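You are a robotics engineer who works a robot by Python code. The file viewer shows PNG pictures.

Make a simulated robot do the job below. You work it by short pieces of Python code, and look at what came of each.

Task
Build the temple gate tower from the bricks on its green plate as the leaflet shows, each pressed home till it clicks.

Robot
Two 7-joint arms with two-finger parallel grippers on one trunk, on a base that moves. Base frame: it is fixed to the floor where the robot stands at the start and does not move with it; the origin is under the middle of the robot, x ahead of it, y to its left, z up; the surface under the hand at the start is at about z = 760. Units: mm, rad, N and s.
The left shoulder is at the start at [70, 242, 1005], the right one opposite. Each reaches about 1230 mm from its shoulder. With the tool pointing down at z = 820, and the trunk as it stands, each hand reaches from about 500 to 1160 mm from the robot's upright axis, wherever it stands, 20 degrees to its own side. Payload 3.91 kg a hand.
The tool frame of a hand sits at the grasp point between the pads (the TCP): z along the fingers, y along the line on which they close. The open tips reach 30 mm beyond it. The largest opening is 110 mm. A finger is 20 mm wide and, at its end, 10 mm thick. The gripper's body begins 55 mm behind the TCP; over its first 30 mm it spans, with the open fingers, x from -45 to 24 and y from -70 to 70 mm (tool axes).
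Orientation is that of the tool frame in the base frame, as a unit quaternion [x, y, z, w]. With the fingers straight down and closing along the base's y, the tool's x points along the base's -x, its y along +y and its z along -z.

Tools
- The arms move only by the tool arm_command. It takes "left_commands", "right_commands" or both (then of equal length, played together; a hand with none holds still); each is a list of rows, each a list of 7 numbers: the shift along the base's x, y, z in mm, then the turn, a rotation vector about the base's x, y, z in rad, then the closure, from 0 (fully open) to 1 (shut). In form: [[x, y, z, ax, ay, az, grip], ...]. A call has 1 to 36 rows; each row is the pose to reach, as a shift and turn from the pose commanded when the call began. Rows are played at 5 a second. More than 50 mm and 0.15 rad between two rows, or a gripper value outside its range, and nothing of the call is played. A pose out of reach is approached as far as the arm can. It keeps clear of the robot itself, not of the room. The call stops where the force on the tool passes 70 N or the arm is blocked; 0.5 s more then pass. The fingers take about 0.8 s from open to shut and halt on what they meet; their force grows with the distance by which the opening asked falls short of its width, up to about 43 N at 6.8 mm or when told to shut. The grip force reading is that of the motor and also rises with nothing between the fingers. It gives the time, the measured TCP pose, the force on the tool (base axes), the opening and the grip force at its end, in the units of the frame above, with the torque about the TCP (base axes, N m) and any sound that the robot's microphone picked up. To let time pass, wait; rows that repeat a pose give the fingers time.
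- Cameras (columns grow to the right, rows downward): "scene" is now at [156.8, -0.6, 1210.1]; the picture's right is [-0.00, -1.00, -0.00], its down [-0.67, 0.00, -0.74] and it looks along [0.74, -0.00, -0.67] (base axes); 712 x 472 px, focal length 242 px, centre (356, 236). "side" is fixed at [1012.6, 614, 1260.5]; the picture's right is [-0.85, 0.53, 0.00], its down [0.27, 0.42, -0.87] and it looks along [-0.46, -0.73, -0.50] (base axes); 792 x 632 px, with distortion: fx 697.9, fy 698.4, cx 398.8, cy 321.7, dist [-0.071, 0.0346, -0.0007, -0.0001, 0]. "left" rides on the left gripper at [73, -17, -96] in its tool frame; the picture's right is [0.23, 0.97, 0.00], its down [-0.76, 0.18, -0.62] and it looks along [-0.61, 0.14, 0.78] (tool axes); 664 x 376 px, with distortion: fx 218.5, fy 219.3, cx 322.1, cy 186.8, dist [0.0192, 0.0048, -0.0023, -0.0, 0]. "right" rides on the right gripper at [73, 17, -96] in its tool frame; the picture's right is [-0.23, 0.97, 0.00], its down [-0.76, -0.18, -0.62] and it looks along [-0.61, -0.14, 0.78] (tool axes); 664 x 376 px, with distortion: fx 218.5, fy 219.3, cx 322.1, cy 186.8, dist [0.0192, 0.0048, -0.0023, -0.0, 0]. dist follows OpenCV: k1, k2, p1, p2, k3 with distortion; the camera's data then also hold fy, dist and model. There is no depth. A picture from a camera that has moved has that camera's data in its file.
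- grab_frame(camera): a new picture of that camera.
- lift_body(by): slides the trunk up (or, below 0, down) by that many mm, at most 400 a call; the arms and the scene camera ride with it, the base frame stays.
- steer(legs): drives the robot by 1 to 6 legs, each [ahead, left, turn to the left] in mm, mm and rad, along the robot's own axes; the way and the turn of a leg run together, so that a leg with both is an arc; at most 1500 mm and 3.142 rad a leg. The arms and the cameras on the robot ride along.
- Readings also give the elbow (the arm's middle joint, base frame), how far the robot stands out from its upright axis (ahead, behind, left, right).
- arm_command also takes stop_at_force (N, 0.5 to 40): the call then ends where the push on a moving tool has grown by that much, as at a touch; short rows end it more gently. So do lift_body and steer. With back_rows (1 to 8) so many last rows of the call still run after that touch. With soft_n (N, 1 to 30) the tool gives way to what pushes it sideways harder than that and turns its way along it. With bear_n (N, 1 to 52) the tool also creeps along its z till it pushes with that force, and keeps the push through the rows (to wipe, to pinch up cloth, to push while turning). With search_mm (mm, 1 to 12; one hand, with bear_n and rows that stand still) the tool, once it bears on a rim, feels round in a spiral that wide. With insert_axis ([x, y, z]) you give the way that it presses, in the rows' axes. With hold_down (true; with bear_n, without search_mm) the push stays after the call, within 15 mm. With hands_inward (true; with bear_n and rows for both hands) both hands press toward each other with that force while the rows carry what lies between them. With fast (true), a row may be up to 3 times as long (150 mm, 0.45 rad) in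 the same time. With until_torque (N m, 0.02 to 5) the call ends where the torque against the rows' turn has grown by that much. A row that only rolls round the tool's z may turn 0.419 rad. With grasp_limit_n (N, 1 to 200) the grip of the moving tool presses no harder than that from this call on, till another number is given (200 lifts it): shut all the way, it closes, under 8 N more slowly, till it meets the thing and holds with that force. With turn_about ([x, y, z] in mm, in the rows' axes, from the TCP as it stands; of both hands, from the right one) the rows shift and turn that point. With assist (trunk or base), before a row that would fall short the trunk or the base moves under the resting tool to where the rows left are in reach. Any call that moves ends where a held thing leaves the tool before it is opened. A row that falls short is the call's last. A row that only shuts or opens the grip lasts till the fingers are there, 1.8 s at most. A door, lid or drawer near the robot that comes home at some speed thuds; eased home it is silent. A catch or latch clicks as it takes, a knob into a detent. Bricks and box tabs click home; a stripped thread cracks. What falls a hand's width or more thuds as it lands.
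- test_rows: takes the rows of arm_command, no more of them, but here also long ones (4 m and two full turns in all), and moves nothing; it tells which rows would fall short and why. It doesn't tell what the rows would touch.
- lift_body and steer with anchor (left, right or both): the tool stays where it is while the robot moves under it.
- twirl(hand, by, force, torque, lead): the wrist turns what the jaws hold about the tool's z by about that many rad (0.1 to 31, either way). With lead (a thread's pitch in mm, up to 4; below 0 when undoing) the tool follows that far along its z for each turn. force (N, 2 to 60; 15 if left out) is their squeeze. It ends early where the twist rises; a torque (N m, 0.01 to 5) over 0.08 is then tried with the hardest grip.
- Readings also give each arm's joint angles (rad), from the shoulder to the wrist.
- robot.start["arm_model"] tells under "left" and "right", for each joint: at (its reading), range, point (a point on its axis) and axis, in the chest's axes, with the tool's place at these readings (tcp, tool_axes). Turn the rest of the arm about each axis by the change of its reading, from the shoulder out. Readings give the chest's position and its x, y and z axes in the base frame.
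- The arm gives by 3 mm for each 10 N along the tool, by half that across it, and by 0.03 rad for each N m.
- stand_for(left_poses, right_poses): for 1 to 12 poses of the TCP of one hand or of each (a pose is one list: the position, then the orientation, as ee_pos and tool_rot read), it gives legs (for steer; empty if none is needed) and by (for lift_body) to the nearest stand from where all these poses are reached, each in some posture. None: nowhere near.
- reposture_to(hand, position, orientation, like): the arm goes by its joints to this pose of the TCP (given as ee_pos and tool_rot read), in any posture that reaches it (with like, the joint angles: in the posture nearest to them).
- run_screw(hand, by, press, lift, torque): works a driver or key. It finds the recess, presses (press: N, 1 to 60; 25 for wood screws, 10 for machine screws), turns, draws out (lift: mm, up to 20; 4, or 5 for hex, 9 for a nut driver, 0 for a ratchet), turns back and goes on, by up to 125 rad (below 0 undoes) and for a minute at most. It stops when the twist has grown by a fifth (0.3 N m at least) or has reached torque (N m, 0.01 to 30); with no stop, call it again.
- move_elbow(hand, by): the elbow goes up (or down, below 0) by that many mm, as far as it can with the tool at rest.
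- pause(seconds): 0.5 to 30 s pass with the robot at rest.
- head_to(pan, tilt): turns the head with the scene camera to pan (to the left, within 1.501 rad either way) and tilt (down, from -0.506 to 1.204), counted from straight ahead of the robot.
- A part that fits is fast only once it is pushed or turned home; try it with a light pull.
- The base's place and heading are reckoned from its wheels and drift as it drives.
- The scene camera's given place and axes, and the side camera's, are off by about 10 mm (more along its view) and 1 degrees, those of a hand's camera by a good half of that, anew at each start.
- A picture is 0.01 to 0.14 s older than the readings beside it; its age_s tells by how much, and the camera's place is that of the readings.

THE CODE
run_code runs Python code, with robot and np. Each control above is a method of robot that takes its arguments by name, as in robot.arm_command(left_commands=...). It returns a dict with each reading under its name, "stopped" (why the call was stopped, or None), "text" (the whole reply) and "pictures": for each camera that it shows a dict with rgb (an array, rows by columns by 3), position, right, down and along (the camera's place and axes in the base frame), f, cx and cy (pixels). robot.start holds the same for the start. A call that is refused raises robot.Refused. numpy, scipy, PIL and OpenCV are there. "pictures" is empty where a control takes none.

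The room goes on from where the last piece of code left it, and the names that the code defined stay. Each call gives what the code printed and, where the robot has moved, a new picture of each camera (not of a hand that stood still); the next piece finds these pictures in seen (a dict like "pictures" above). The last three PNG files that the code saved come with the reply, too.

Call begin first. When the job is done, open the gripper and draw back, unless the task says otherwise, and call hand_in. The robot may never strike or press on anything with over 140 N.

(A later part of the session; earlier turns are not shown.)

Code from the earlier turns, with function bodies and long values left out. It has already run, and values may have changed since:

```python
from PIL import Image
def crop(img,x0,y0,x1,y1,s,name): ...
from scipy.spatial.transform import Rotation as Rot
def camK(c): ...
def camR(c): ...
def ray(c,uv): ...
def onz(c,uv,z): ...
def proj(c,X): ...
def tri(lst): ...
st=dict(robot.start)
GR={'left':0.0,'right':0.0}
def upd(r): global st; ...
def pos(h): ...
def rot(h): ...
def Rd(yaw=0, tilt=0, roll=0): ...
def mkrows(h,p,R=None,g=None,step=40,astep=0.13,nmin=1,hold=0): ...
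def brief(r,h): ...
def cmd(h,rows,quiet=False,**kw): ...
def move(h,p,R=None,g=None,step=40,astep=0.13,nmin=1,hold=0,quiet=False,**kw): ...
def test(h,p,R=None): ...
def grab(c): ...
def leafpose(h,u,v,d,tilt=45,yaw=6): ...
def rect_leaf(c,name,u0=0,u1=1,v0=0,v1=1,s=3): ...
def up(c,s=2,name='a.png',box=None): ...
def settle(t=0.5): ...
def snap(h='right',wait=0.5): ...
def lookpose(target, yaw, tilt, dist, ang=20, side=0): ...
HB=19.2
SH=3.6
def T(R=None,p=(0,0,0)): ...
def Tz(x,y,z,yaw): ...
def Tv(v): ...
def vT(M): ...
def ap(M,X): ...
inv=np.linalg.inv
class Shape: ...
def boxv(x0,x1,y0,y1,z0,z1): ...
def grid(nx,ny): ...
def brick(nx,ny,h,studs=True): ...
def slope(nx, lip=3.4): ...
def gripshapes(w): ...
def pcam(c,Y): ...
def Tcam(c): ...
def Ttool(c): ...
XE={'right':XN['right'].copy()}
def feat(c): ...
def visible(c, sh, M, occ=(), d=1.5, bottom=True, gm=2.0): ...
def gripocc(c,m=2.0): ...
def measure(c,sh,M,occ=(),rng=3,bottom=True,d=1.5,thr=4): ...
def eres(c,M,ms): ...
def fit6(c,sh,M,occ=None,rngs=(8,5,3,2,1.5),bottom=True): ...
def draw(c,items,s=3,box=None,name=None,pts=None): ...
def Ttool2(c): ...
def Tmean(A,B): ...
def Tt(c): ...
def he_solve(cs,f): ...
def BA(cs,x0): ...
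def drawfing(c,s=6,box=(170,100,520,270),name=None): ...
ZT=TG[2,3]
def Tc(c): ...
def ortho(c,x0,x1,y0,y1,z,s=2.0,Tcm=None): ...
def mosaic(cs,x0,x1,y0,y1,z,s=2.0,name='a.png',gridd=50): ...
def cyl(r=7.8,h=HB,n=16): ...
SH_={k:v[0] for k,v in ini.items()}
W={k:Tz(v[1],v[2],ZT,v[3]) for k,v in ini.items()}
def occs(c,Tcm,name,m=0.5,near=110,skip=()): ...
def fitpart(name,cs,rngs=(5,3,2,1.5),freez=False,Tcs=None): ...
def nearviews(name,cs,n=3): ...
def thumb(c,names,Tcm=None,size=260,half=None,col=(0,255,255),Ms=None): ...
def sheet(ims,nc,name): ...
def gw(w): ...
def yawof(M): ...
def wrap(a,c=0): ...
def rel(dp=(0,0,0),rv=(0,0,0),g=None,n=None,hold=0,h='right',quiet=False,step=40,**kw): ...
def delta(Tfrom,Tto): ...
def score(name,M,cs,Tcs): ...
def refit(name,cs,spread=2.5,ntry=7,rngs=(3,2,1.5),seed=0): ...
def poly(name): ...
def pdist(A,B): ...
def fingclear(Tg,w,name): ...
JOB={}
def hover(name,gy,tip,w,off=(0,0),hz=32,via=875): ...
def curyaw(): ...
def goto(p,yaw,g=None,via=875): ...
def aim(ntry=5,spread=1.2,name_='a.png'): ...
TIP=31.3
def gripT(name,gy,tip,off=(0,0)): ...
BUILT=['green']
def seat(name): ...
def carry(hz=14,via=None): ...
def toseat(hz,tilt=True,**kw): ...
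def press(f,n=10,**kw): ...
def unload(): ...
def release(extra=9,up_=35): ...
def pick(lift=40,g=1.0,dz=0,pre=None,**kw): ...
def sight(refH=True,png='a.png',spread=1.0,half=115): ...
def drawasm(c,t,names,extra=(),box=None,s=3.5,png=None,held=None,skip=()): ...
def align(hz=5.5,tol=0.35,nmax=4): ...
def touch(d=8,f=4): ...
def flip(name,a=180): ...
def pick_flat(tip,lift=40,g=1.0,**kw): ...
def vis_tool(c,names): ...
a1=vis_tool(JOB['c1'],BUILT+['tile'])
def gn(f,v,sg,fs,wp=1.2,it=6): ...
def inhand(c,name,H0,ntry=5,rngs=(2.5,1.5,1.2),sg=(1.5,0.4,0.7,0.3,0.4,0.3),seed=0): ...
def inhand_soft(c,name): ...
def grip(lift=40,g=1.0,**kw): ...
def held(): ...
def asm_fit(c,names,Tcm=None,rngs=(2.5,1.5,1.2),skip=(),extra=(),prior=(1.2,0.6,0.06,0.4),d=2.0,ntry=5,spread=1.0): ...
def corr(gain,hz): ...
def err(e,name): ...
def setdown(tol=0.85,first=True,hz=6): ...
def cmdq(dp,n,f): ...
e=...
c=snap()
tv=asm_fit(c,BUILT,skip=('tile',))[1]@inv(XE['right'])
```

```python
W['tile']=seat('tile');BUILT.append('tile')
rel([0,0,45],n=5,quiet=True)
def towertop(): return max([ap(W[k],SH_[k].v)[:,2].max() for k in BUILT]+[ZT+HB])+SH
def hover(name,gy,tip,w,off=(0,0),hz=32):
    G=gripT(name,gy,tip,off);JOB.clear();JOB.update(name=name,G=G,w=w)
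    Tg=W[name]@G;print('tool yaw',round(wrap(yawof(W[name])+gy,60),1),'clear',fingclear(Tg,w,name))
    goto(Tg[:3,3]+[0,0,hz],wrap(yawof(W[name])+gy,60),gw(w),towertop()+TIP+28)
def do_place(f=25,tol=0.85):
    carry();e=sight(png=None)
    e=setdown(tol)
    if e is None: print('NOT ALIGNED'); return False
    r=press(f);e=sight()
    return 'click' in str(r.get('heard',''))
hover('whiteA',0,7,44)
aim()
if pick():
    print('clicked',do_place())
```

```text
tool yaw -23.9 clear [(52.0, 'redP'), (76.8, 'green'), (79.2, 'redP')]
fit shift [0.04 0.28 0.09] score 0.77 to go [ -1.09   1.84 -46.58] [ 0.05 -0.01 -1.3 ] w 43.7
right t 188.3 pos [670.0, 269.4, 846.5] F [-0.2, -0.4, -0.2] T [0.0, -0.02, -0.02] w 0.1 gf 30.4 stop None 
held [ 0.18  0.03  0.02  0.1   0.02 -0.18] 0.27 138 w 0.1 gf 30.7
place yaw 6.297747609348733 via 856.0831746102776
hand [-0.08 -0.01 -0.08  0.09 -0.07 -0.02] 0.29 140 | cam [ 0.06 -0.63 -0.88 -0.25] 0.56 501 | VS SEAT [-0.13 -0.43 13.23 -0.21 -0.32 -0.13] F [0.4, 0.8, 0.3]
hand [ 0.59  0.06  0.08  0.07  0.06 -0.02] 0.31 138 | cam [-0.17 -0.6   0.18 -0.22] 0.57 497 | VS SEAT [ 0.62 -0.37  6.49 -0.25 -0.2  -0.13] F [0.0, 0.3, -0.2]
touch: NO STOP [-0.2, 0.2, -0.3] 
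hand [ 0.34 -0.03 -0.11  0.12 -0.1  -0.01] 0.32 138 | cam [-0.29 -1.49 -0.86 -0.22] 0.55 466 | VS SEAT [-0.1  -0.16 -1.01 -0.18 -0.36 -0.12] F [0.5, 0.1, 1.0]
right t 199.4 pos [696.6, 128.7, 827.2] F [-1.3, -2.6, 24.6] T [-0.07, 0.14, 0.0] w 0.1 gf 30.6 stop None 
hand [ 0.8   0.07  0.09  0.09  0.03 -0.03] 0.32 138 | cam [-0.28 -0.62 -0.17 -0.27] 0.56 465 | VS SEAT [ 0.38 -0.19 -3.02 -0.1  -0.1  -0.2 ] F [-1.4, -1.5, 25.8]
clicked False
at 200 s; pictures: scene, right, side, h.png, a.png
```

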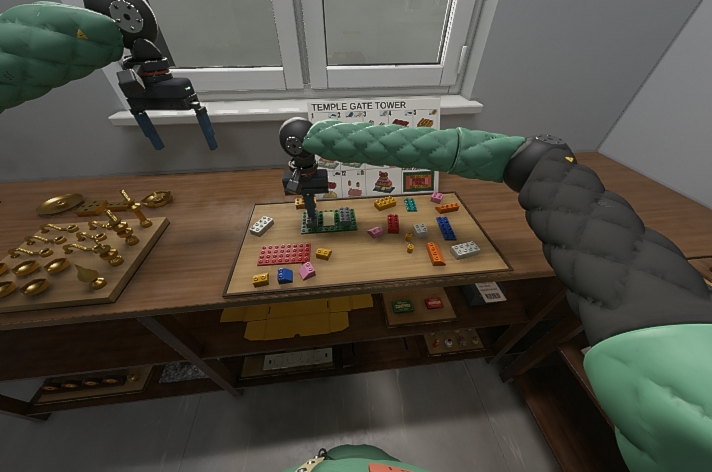

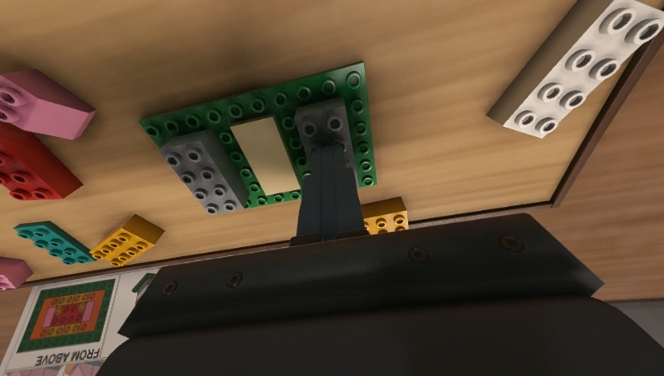

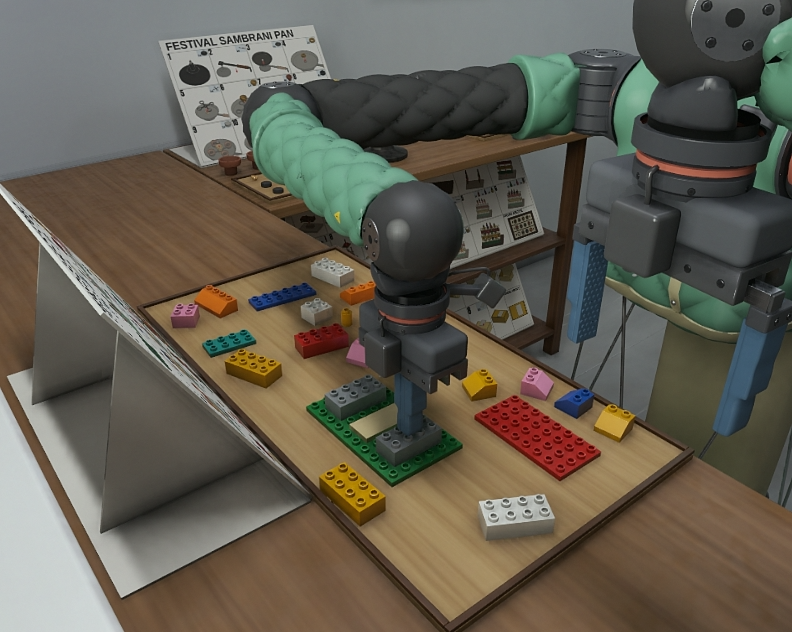

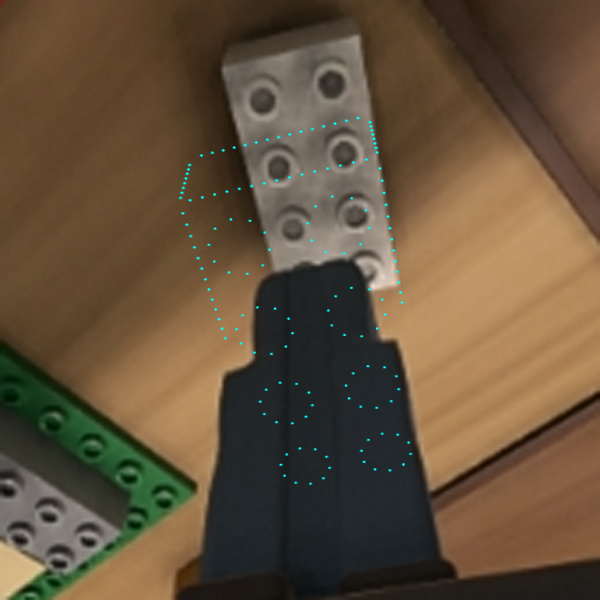

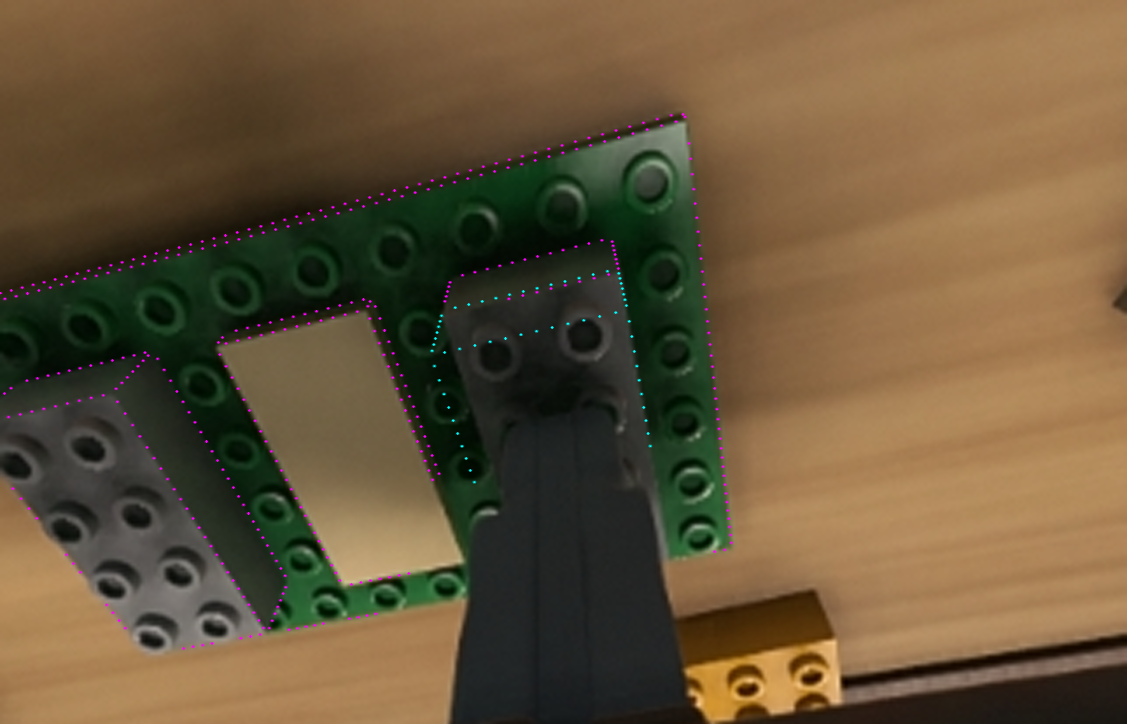

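```python
rel([0,0,60],n=5,quiet=True)
rel(g=gw(44),n=1,hold=1)
Tg=W['whiteA']@JOB['G']
p0=pos('right')
rows=mkrows('right',Tg[:3,3]+[0,0,60],Rd(-24))
last=np.array(rows[-1]); rows+=[list(last+[0,0,-30,0,0,0,0]),list(last+[0,0,-60,0,0,0,0])]
print(robot.test_rows(right_commands=rows)['text'])
test('left',[560,570,1060])
print(st['right_joint angles'],st['left_joint angles'],st['trunk travel left (down, up)'])
```

```text
right t 202.4 pos [696.3, 129.6, 877.7] F [1.0, -0.2, -0.8] T [-0.01, -0.03, -0.01] w 44.3 gf 0.1 stop None 
right hand would fall short: row 6, 7 (row 6: the arm would meet the other arm; short by 18.0 mm and 0.0 rad; another posture of the arm reaches the last pose; with assist the robot looks for a place from which the rows are in reach)
every row is in reach
[1.602, 0.293, -1.48, 1.759, 1.606, -1.665, 1.358] [1.819, 1.121, -1.436, 1.939, -1.342, 1.861, -2.285] [-449.0, 491.0]
at 202 s; pictures: scene, right, side
```

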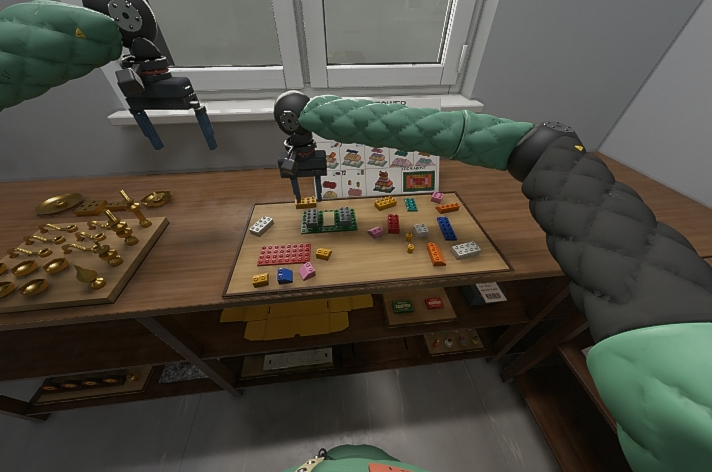

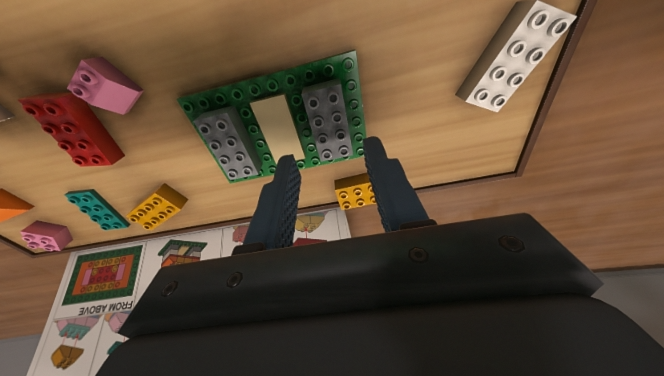

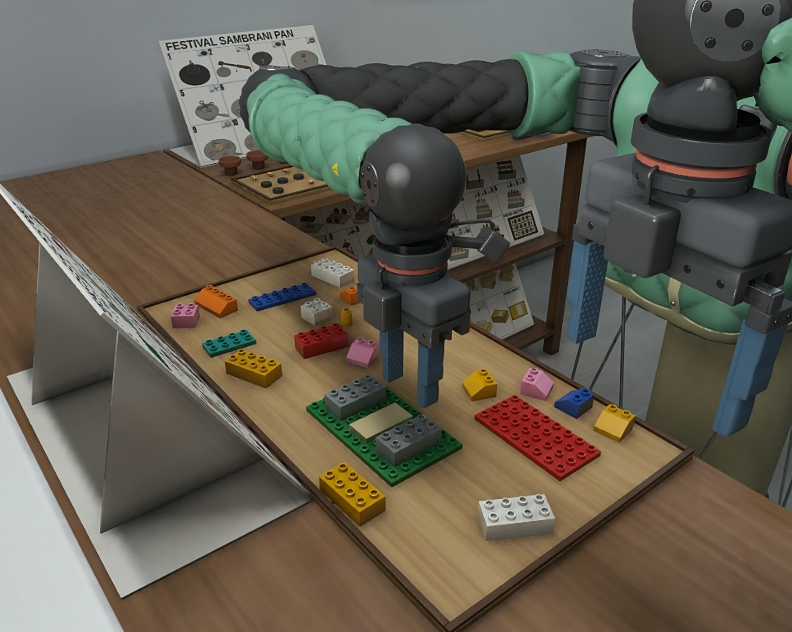

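```python
move('left',[560,570,1060])
class Halt(Exception): pass
def cmd(h,rows,quiet=False,**kw):
    p0=pos(h)
    r=robot.arm_command(**{h+'_commands':rows},**kw); upd(r); GR[h]=rows[-1][6]
    if not quiet or r['stopped'] or 'heard' in r: brief(r,h)
    extra=[l for l in r['text'].split('\n') if 'short' in l or 'reach' in l or 'left the' in l]
    if extra:
        print('!!',extra); raise Halt(extra[0])
    if r['stopped'] and 'stop_at_force' not in kw and 'search_mm' not in kw: raise Halt(r['stopped'])
    return r
def grip(lift=40,g=1.0,**kw):
    name=JOB['name']
    r=rel(g=g,n=1,hold=3,**kw)
    v=ap(inv(JOB['G']),SH_[name].v)[:,1];wexp=v.max()-v.min()
    if not(-3.5<r['right_grip_width']-wexp<1.0): raise Halt('width %.1f, expected %.1f'%(r['right_grip_width'],wexp))
    r=rel([0,0,lift],n=5,quiet=True)
    if not(-3.5<r['right_grip_width']-wexp<1.0): raise Halt('lost it')
    return held()
def do_place(f=25,tol=0.85):
    carry();e=sight(png=None)
    e=setdown(tol)
    if e is None or not(2.2<e[2]<4.8): print('NOT ALIGNED / odd height'); return False
    r=press(f);e=sight()
    return 'click' in str(r.get('heard',''))
hover('whiteA',0,7,44)
aim()
if pick():
    print('clicked',do_place())
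```

```text
left t 204.2 pos [558.1, 569.6, 1058.9] F [-0.2, 0.1, -0.5] T [0.01, 0.02, 0.01] w 110.0 gf 0.1 stop None 
tool yaw -23.9 clear [(52.2, 'redP'), (77.0, 'green'), (79.3, 'redP')]
fit shift [-0.33  0.15  0.03] score 0.76 to go [ -1.11   2.45 -32.05] [-0.37  0.04 -0.13] w 44.3
right t 211.1 pos [668.6, 271.1, 805.0] F [-1.1, -0.3, 1.7] T [0.01, -0.01, 0.0] w 30.5 gf 43.5 stop None 
held [ 0.55  0.25  0.48  0.04 -0.06 -0.14] 0.65 164 w 30.5 gf 43.0
place yaw 6.2584981042278685 via 855.6174210950412
hand [ 0.34  0.32  0.92  0.05  0.17 -0.18] 0.78 164 | cam [ 0.08 -0.54 -0.44 -0.14] 0.51 467 | VS SEAT [-0.93 -1.28 13.99 -0.12  0.14 -0.23] F [0.6, 0.1, 0.4]
hand [ 0.45  0.26  0.76  0.06  0.11 -0.15] 0.83 164 | cam [-1.37 -0.65 -0.5  -0.21] 0.54 459 | VS SEAT [ 0.86  0.22  5.31 -0.15  0.05 -0.22] F [0.2, -0.1, -0.4]
touch: stopped in row 6 ( [-1.1, 0.3, -2.2] 
hand [ 0.45  0.26  0.77  0.05  0.11 -0.15] 0.79 164 | cam [-0.68 -1.21 -0.96 -0.  ] 0.47 427 | VS SEAT [-0.19  0.11  4.1  -0.22  0.12  0.12] F [1.0, 0.8, -0.2]
right t 222.5 pos [696.7, 129.1, 830.2] F [-1.7, -1.1, 26.7] T [-0.12, 0.09, -0.01] w 30.5 gf 43.2 stop None SOUND ['click']
hand [ 0.46  0.26  0.8   0.05  0.11 -0.14] 0.78 164 | cam [-1.27 -0.44 -0.36  0.02] 0.49 421 | VS SEAT [-0.11  0.11  0.43 -0.22 -0.02  0.13] F [-1.0, -1.3, 26.8]
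clicked True
at 223 s; pictures: scene, right, left, side, h.png, a.png
```

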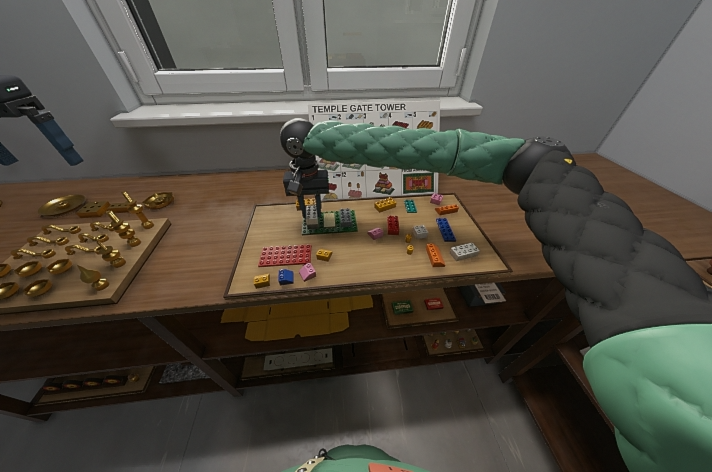

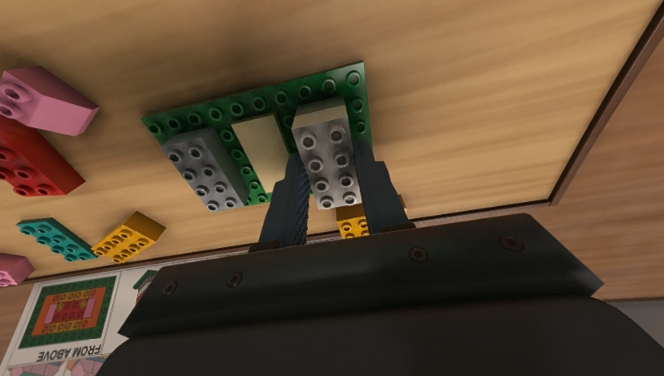

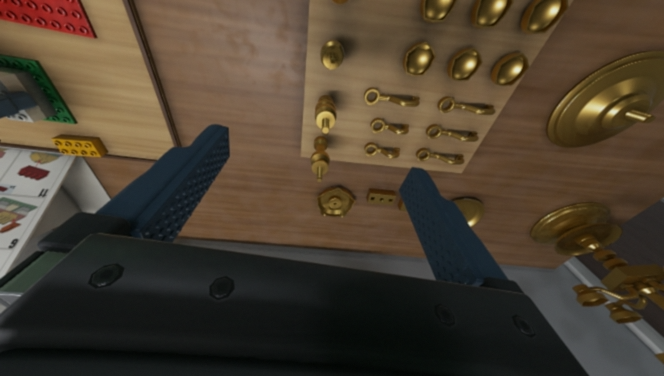

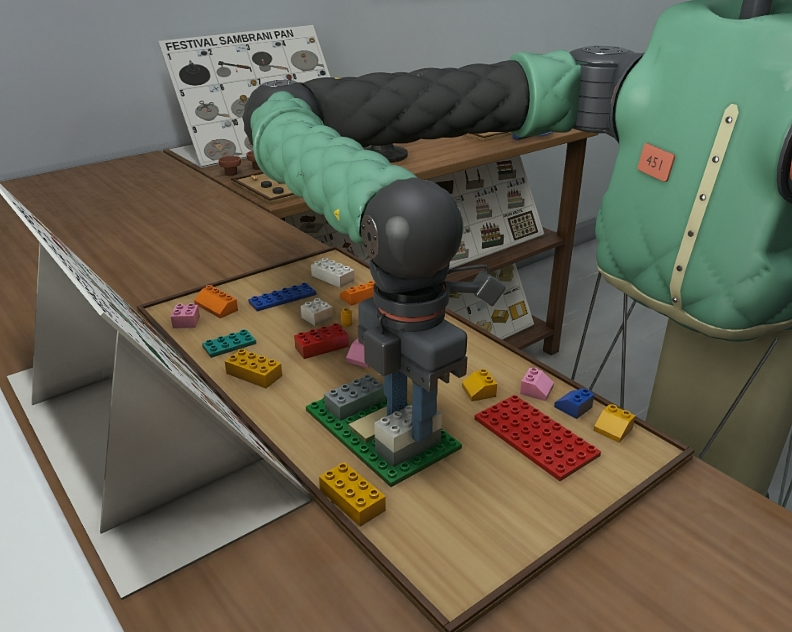

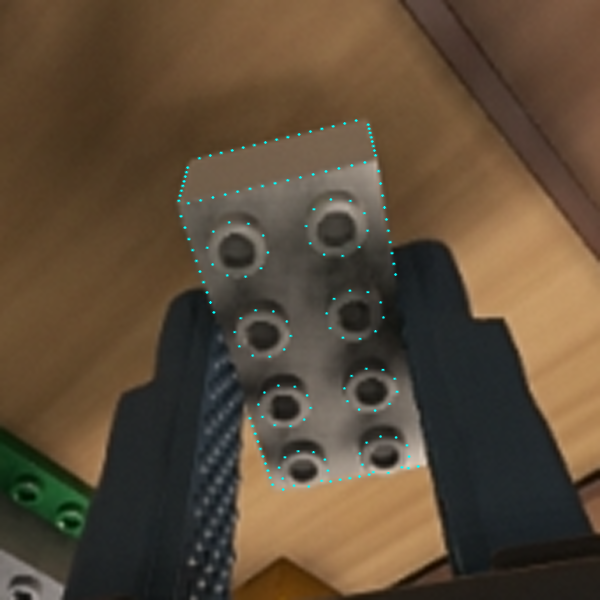

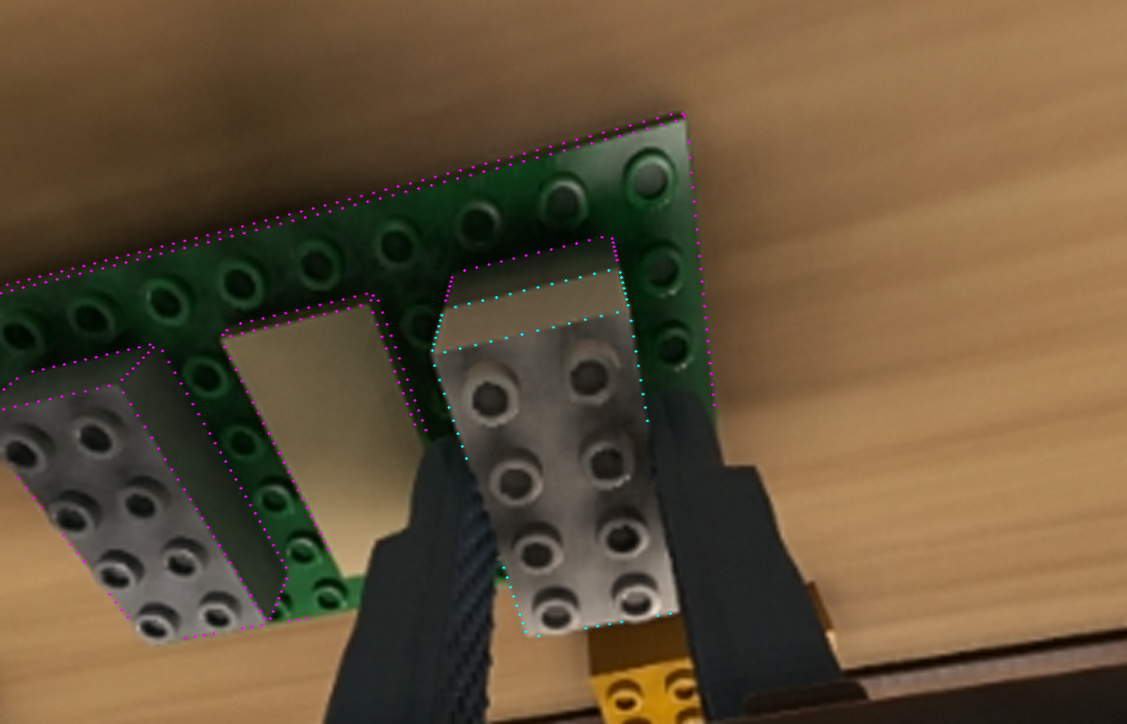

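```python
release()
flip('whiteB')
hover('whiteB',0,7,44)
aim()
if pick():
    print('clicked',do_place())
```

```text
unloaded 1.0
right t 228.8 pos [696.0, 128.8, 863.8] F [0.5, -0.6, -0.5] T [0.01, -0.03, 0.02] w 39.4 gf 0.1 stop None 
tool yaw 107.6 clear [(12.4, 'blueP'), (43.2, 'orB'), (54.3, 'white22')]
fit shift [-0.03 -1.06 -0.24] score 0.79 to go [  1.91   0.14 -32.35] [0.04 0.   0.05] w 44.2
right t 237.7 pos [577.2, -278.7, 804.3] F [-1.0, -0.1, 0.6] T [-0.01, -0.04, 0.01] w 30.5 gf 43.2 stop None 
held [-0.25  0.08  0.95  0.01 -0.25  0.01] 0.69 164 w 30.5 gf 43.3
place yaw 6.107775744427684 via 874.3464463691586
hand [-0.54  0.26  1.34  0.01  0.04  0.05] 0.86 165 | cam [-0.63 -0.64 -0.48 -0.15] 0.65 584 | VS SEAT [-1.98 -1.26 13.68 -0.24  0.34 -0.03] F [-1.1, -0.6, 0.1]
hand [-0.49  0.2   1.26 -0.04  0.06  0.08] 0.84 165 | cam [-1.   -0.44 -0.46 -0.17] 0.64 582 | VS SEAT [-0.25  0.05  5.38 -0.29  0.39 -0.01] F [0.8, 0.0, -0.5]
touch: stopped in row 8 ( [0.0, 0.6, 1.9] 
hand [-0.48  0.2   1.24 -0.04  0.06  0.05] 0.84 165 | cam [-0.15 -1.79 -1.07 -0.29] 0.64 566 | VS SEAT [-0.14 -0.24  3.39 -0.38  0.33 -0.16] F [1.0, 0.4, 1.6]
right t 251.9 pos [707.4, 34.7, 829.5] F [-1.0, -1.3, 25.9] T [0.07, 0.09, -0.01] w 30.5 gf 43.2 stop None SOUND ['click']
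hand [-0.51  0.21  1.35 -0.03  0.05  0.07] 0.83 165 | cam [-0.56 -1.57 -0.78 -0.25] 0.64 566 | VS SEAT [-0.11 -0.24  0.05 -0.04  0.25 -0.09] F [-2.8, -2.3, 26.4]
clicked True
at 252 s; pictures: scene, right, side, h.png, a.png
```

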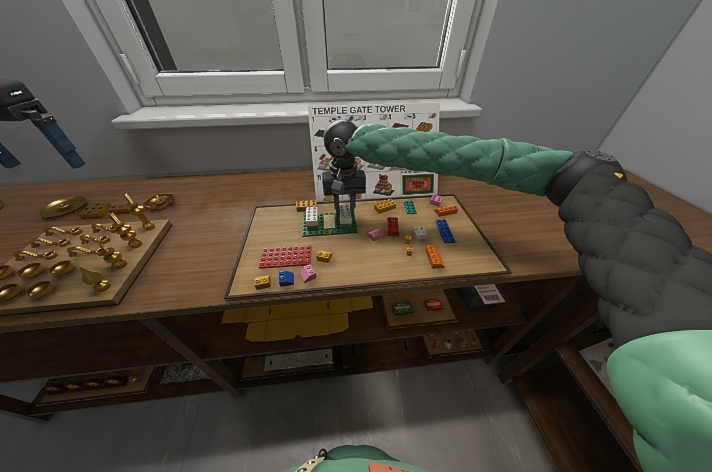

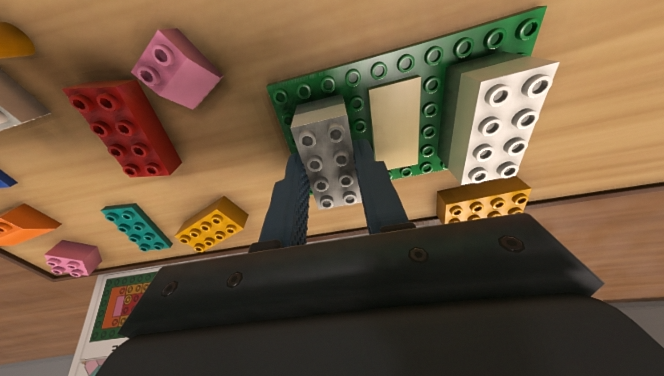

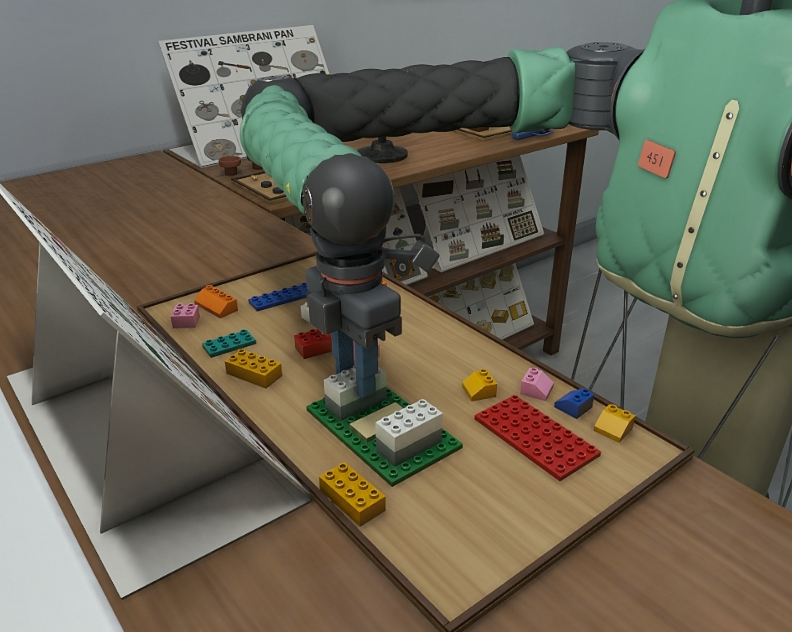

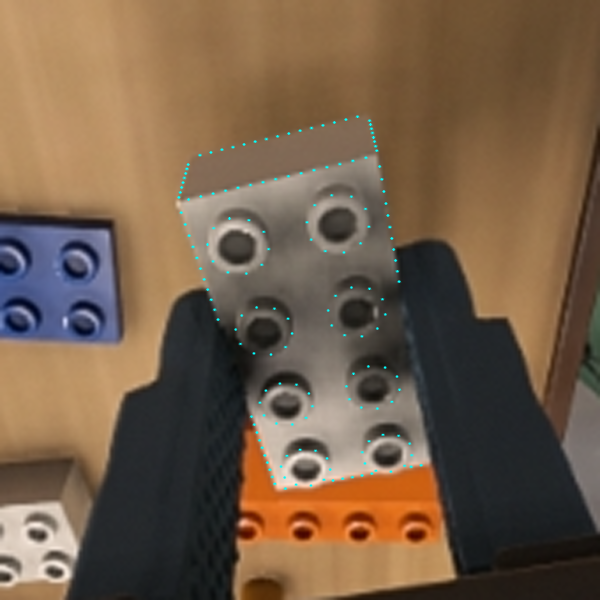

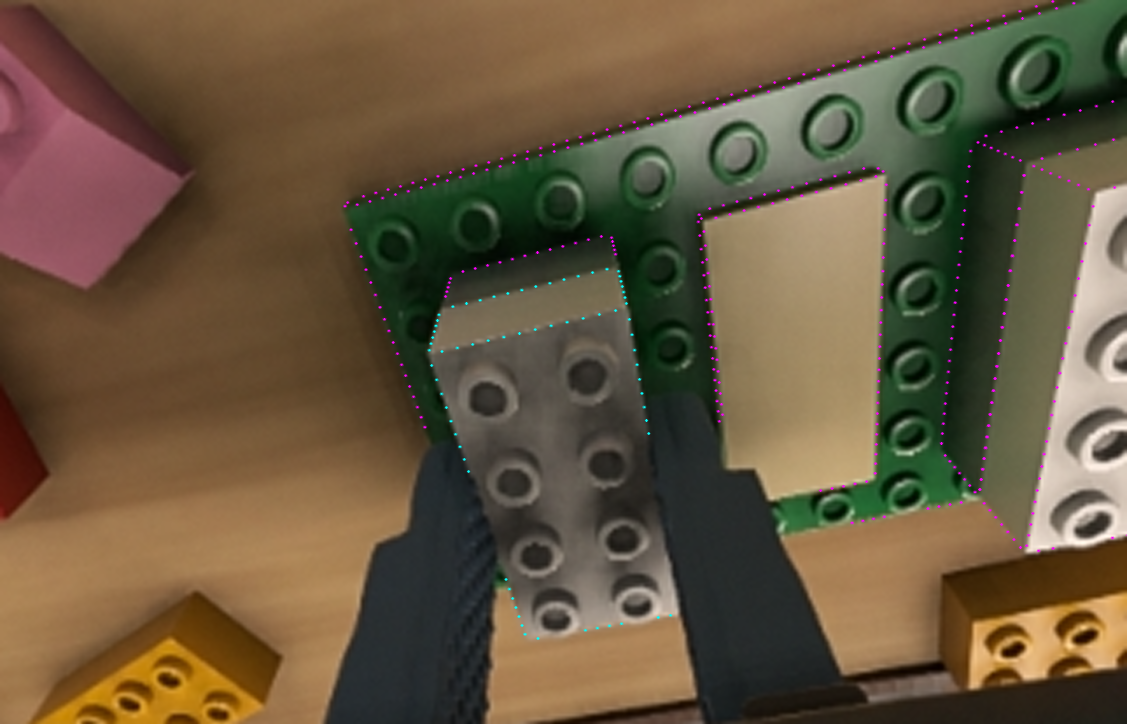

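```python
release()
def refview(name,gy,tip,hz=10,off=(0,0)):
    Tg=seat(name)@gripT(name,gy,tip,off)
    goto(Tg[:3,3]+[0,0,hz],wrap(yawof(seat(name))+gy,60),gw(90),towertop()+TIP+20)
    c=snap();sc,t,v,n=asm_fit(c,BUILT);print('cam',v,round(sc/n,2),n)
    refs=[]
    for k in W:
        if k in BUILT or k==name or k.startswith('rnd'): continue
        nv=len(visible(c,SH_[k],inv(t)@W[k],occs(c,t,k))[0])
        if nv>40:
            M,n_,e_=fitpart(k,[c],(2.5,1.5,1.2),Tcs=[t]);d=vT(inv(W[k])@M);sc=score(k,M,[c],[t])
            print(k,nv,d[[0,1,5]],round(sc,2))
            if np.hypot(d[0],d[1])<2.5 and sc>0.45: W[k]=M;refs.append(k)
    drawasm(c,t,BUILT+refs,box=(60,0,664,260),s=2.2,png='r.png')
    return refs
REFS=refview('redP',0,0.7)
hover('redP',0,0.7,72,hz=28)
aim()
```

```text
unloaded 2.8
right t 257.4 pos [707.2, 34.2, 863.2] F [0.0, 0.0, 0.6] T [0.03, 0.02, -0.04] w 39.5 gf 0.1 stop None 
cam [-0.06  0.67  0.02 -0.05 -0.04 -0.26] 0.74 678
yelA 54 [-1.56  0.35 -0.36] 0.74
ysA 140 [ 0.66 -1.    0.28] 0.53
pinkB 115 [-0.89  0.19  0.02] 0.61
blueS 67 [ 0.82  2.85 -0.56] 0.49
tool yaw 95.2 clear [(10.4, 'blueS'), (23.0, 'ysB'), (27.0, 'green')]
fit shift [-0.34  0.    0.04] score 0.72 to go [  1.23   1.56 -26.96] [0.16 0.12 0.27] w 72.3
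at 266 s; pictures: scene, right, side, r.png, a.png
```

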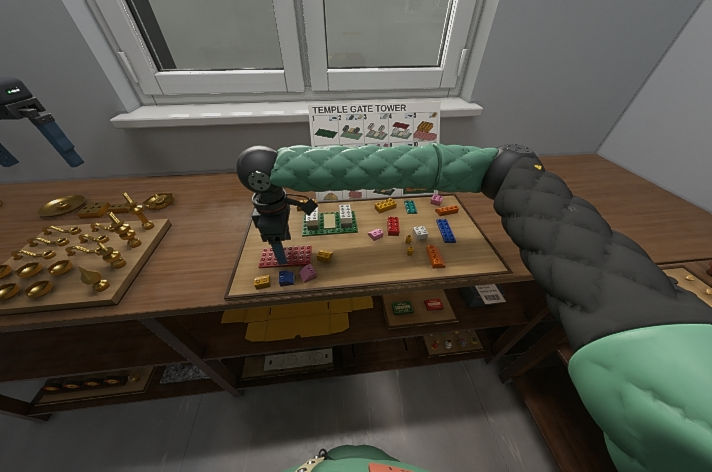

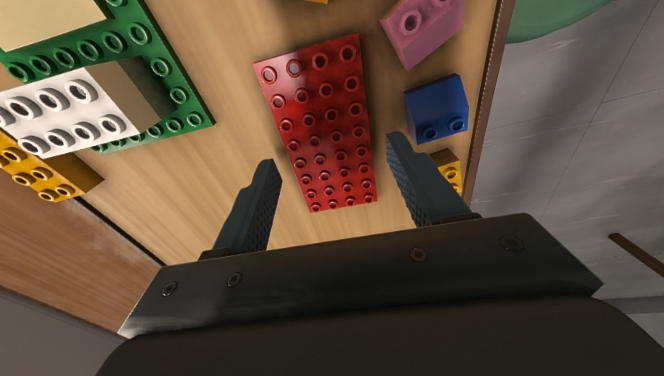

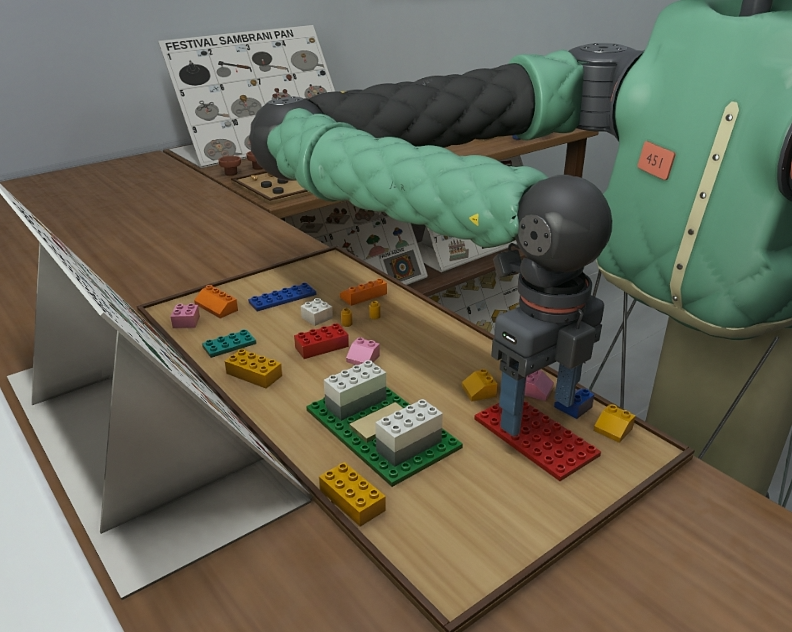

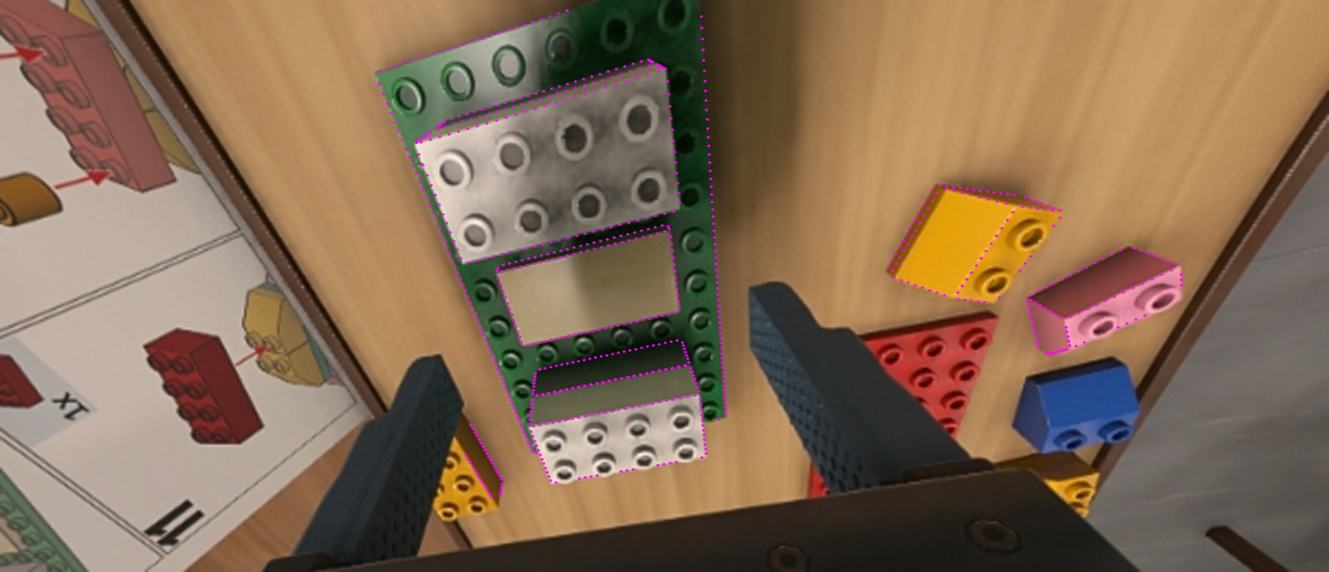

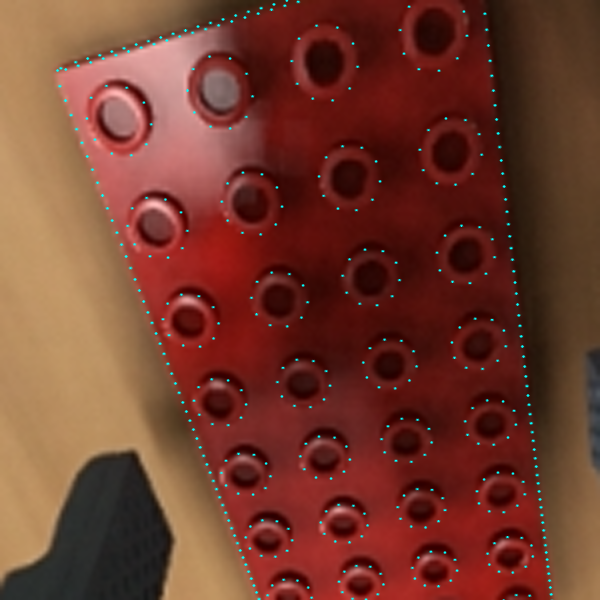

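```python
def pick_flat(tip,lift=35):
    dp=JOB['dp'].copy();rv=JOB['rv']
    rel([dp[0],dp[1],-8],rv,n=2,quiet=True)
    r=rel([0,0,dp[2]+8+3-tip],n=6,stop_at_force=5,quiet=True)
    if r['stopped']: raise Halt('stopped on the way down')
    r=cmdq([0,0,-7],14,2.5)
    settle(0.5);f=st['right_mean force'][2];print('touch z',pos('right')[2],'f',f)
    if abs(pos('right')[2]-798.4)>2.5: raise Halt('odd touch height')
    rel([0,0,tip+max(f,0)/2.3],n=2,quiet=True)
    return grip(lift)
_sight=sight
def sight(refH=True,png='a.png',spread=1.0,half=115):
    name=JOB['name'];c=snap();JOB['c']=c;s_=''
    if refH:
        sc,H,v,nv=inhand_soft(c,name);JOB['H']=H
        s_='hand %s %.2f %d | '%(vT(JOB['G']@H),sc,nv)
    Mh=inv(XE['right'])@JOB['H'];names=BUILT+[k for k in REFS if k not in BUILT and k!=name]
    sc,t,v,n=asm_fit(c,names,skip=(name,),extra=[(SH_[name],Mh,1.0)],spread=spread)
    Ttool_=t@inv(XE['right']);cur=Ttool_@JOB['H'];JOB['cur']=cur;JOB['Tv']=Ttool_;JOB['tc']=t
    e=vT(inv(seat(name))@cur)
    print(s_+'cam',v[[0,1,2,5]],round(sc/n,2),n,'| VS SEAT',e,'F',st['right_force'])
    if png:
        uv=pcam(c,ap(Mh,[[0,0,0]]))[0]
        im=drawasm(c,t,names,[(SH_[name],Mh,1.0)],(uv[0]-half*1.4,uv[1]-half*1.35,uv[0]+half*1.4,uv[1]+half*0.7),3.3,png,held=(SH_[name],Mh),skip=(name,))
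    return e
pick_flat(0.8)
carry();e=sight(half=180)
```

```text
touch: stopped in row 7 ( [0.5, -0.7, 0.2] 
touch z 798.1 f 0.66
right t 272.8 pos [567.1, 182.5, 799.6] F [-0.8, 0.3, 1.8] T [0.04, 0.0, 0.02] w 62.5 gf 42.7 stop None 
held [ 0.33  0.23 -0.51 -0.04  0.03  0.26] 0.69 326 w 62.5 gf 43.0
place yaw 95.85558453295644 via 869.5041341625954
hand [ 0.43  0.28 -0.43 -0.02  0.17  0.17] 0.75 325 | cam [-0.45 -0.48 -0.81 -0.21] 0.62 325 | VS SEAT [-1.31 -0.1  13.39  0.04  0.33 -0.43] F [0.3, 1.0, -0.8]
at 278 s; pictures: scene, right, side, h.png, a.png
```

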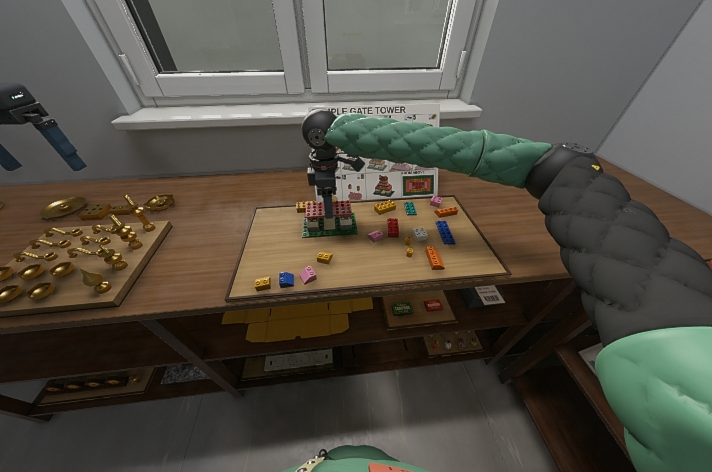

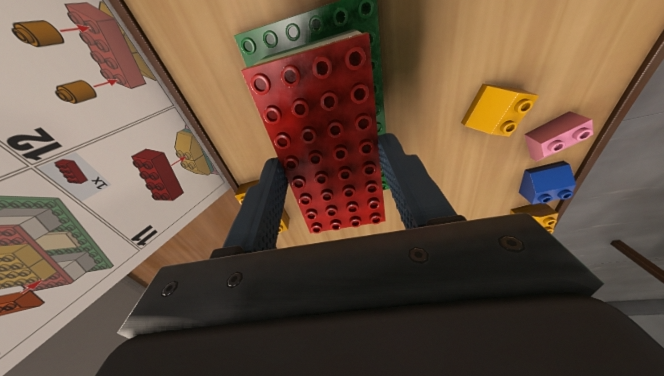

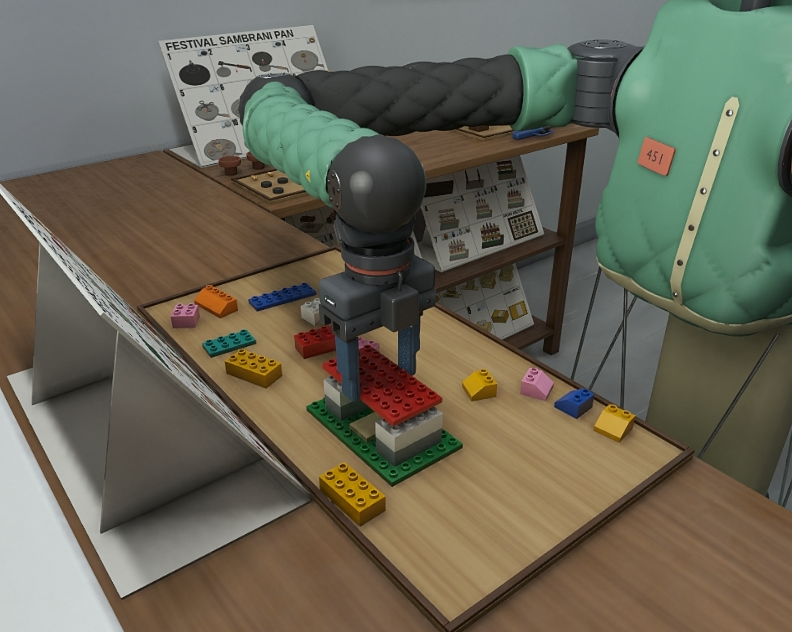

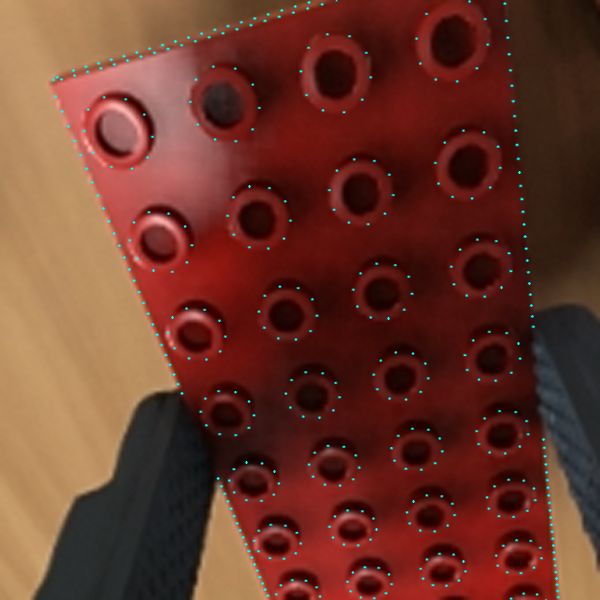

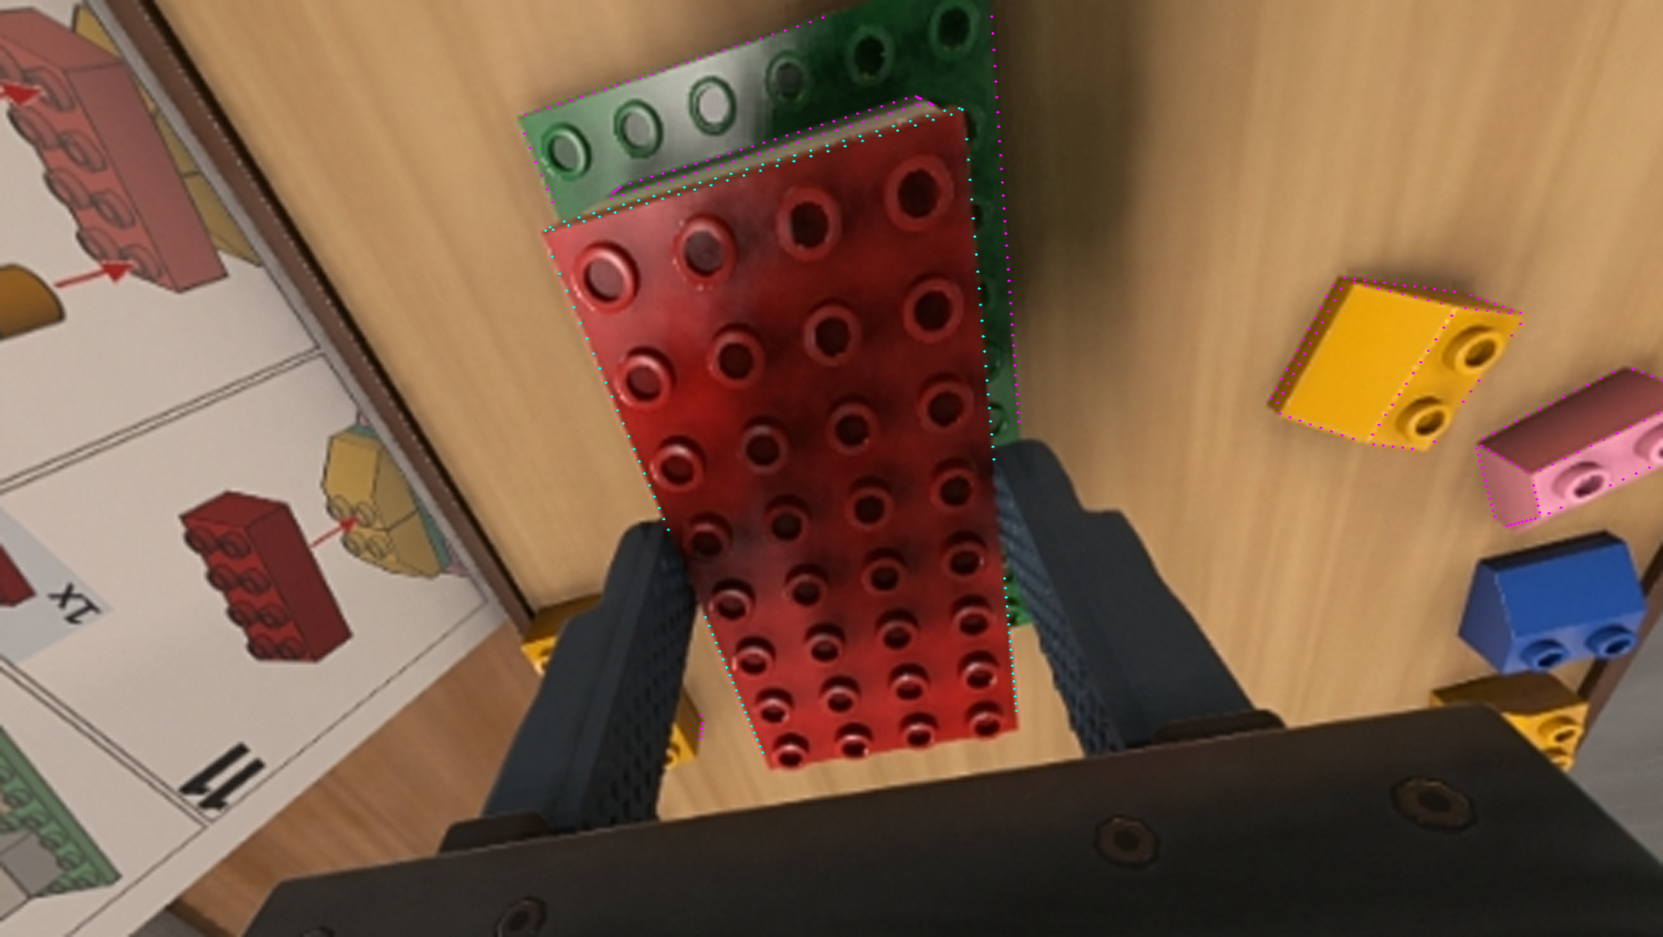

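```python
e=setdown(0.8)
if e is not None and 2.2<e[2]<4.8:
    r=press(28);e=sight()
```

```text
hand [ 0.41  0.29 -0.36 -0.03  0.18  0.18] 0.75 325 | cam [-0.9  -0.59 -0.69 -0.21] 0.61 328 | VS SEAT [-0.51 -0.01  6.95  0.04  0.41  0.07] F [0.6, 1.1, -0.8]
touch: stopped in row 6 ( [0.2, -0.6, 1.2] 
hand [-0.13  0.3  -0.33 -0.01  0.03  0.18] 0.72 325 | cam [-1.63 -0.6  -1.23 -0.39] 0.56 317 | VS SEAT [-0.59 -0.2   3.81  0.05  0.17 -0.  ] F [0.1, -0.5, 0.3]
right t 284.4 pos [703.2, 81.5, 846.7] F [-1.6, -1.9, 28.1] T [0.04, 0.11, -0.02] w 62.5 gf 42.5 stop None 
hand [-0.13  0.3  -0.29 -0.03 -0.23  0.16] 0.73 325 | cam [-1.57 -1.1  -0.77 -0.34] 0.55 318 | VS SEAT [-0.59 -0.29  2.43 -0.2  -0.13 -0.03] F [-1.7, -2.1, 28.5]
at 285 s; pictures: scene, right, side, a.png
```

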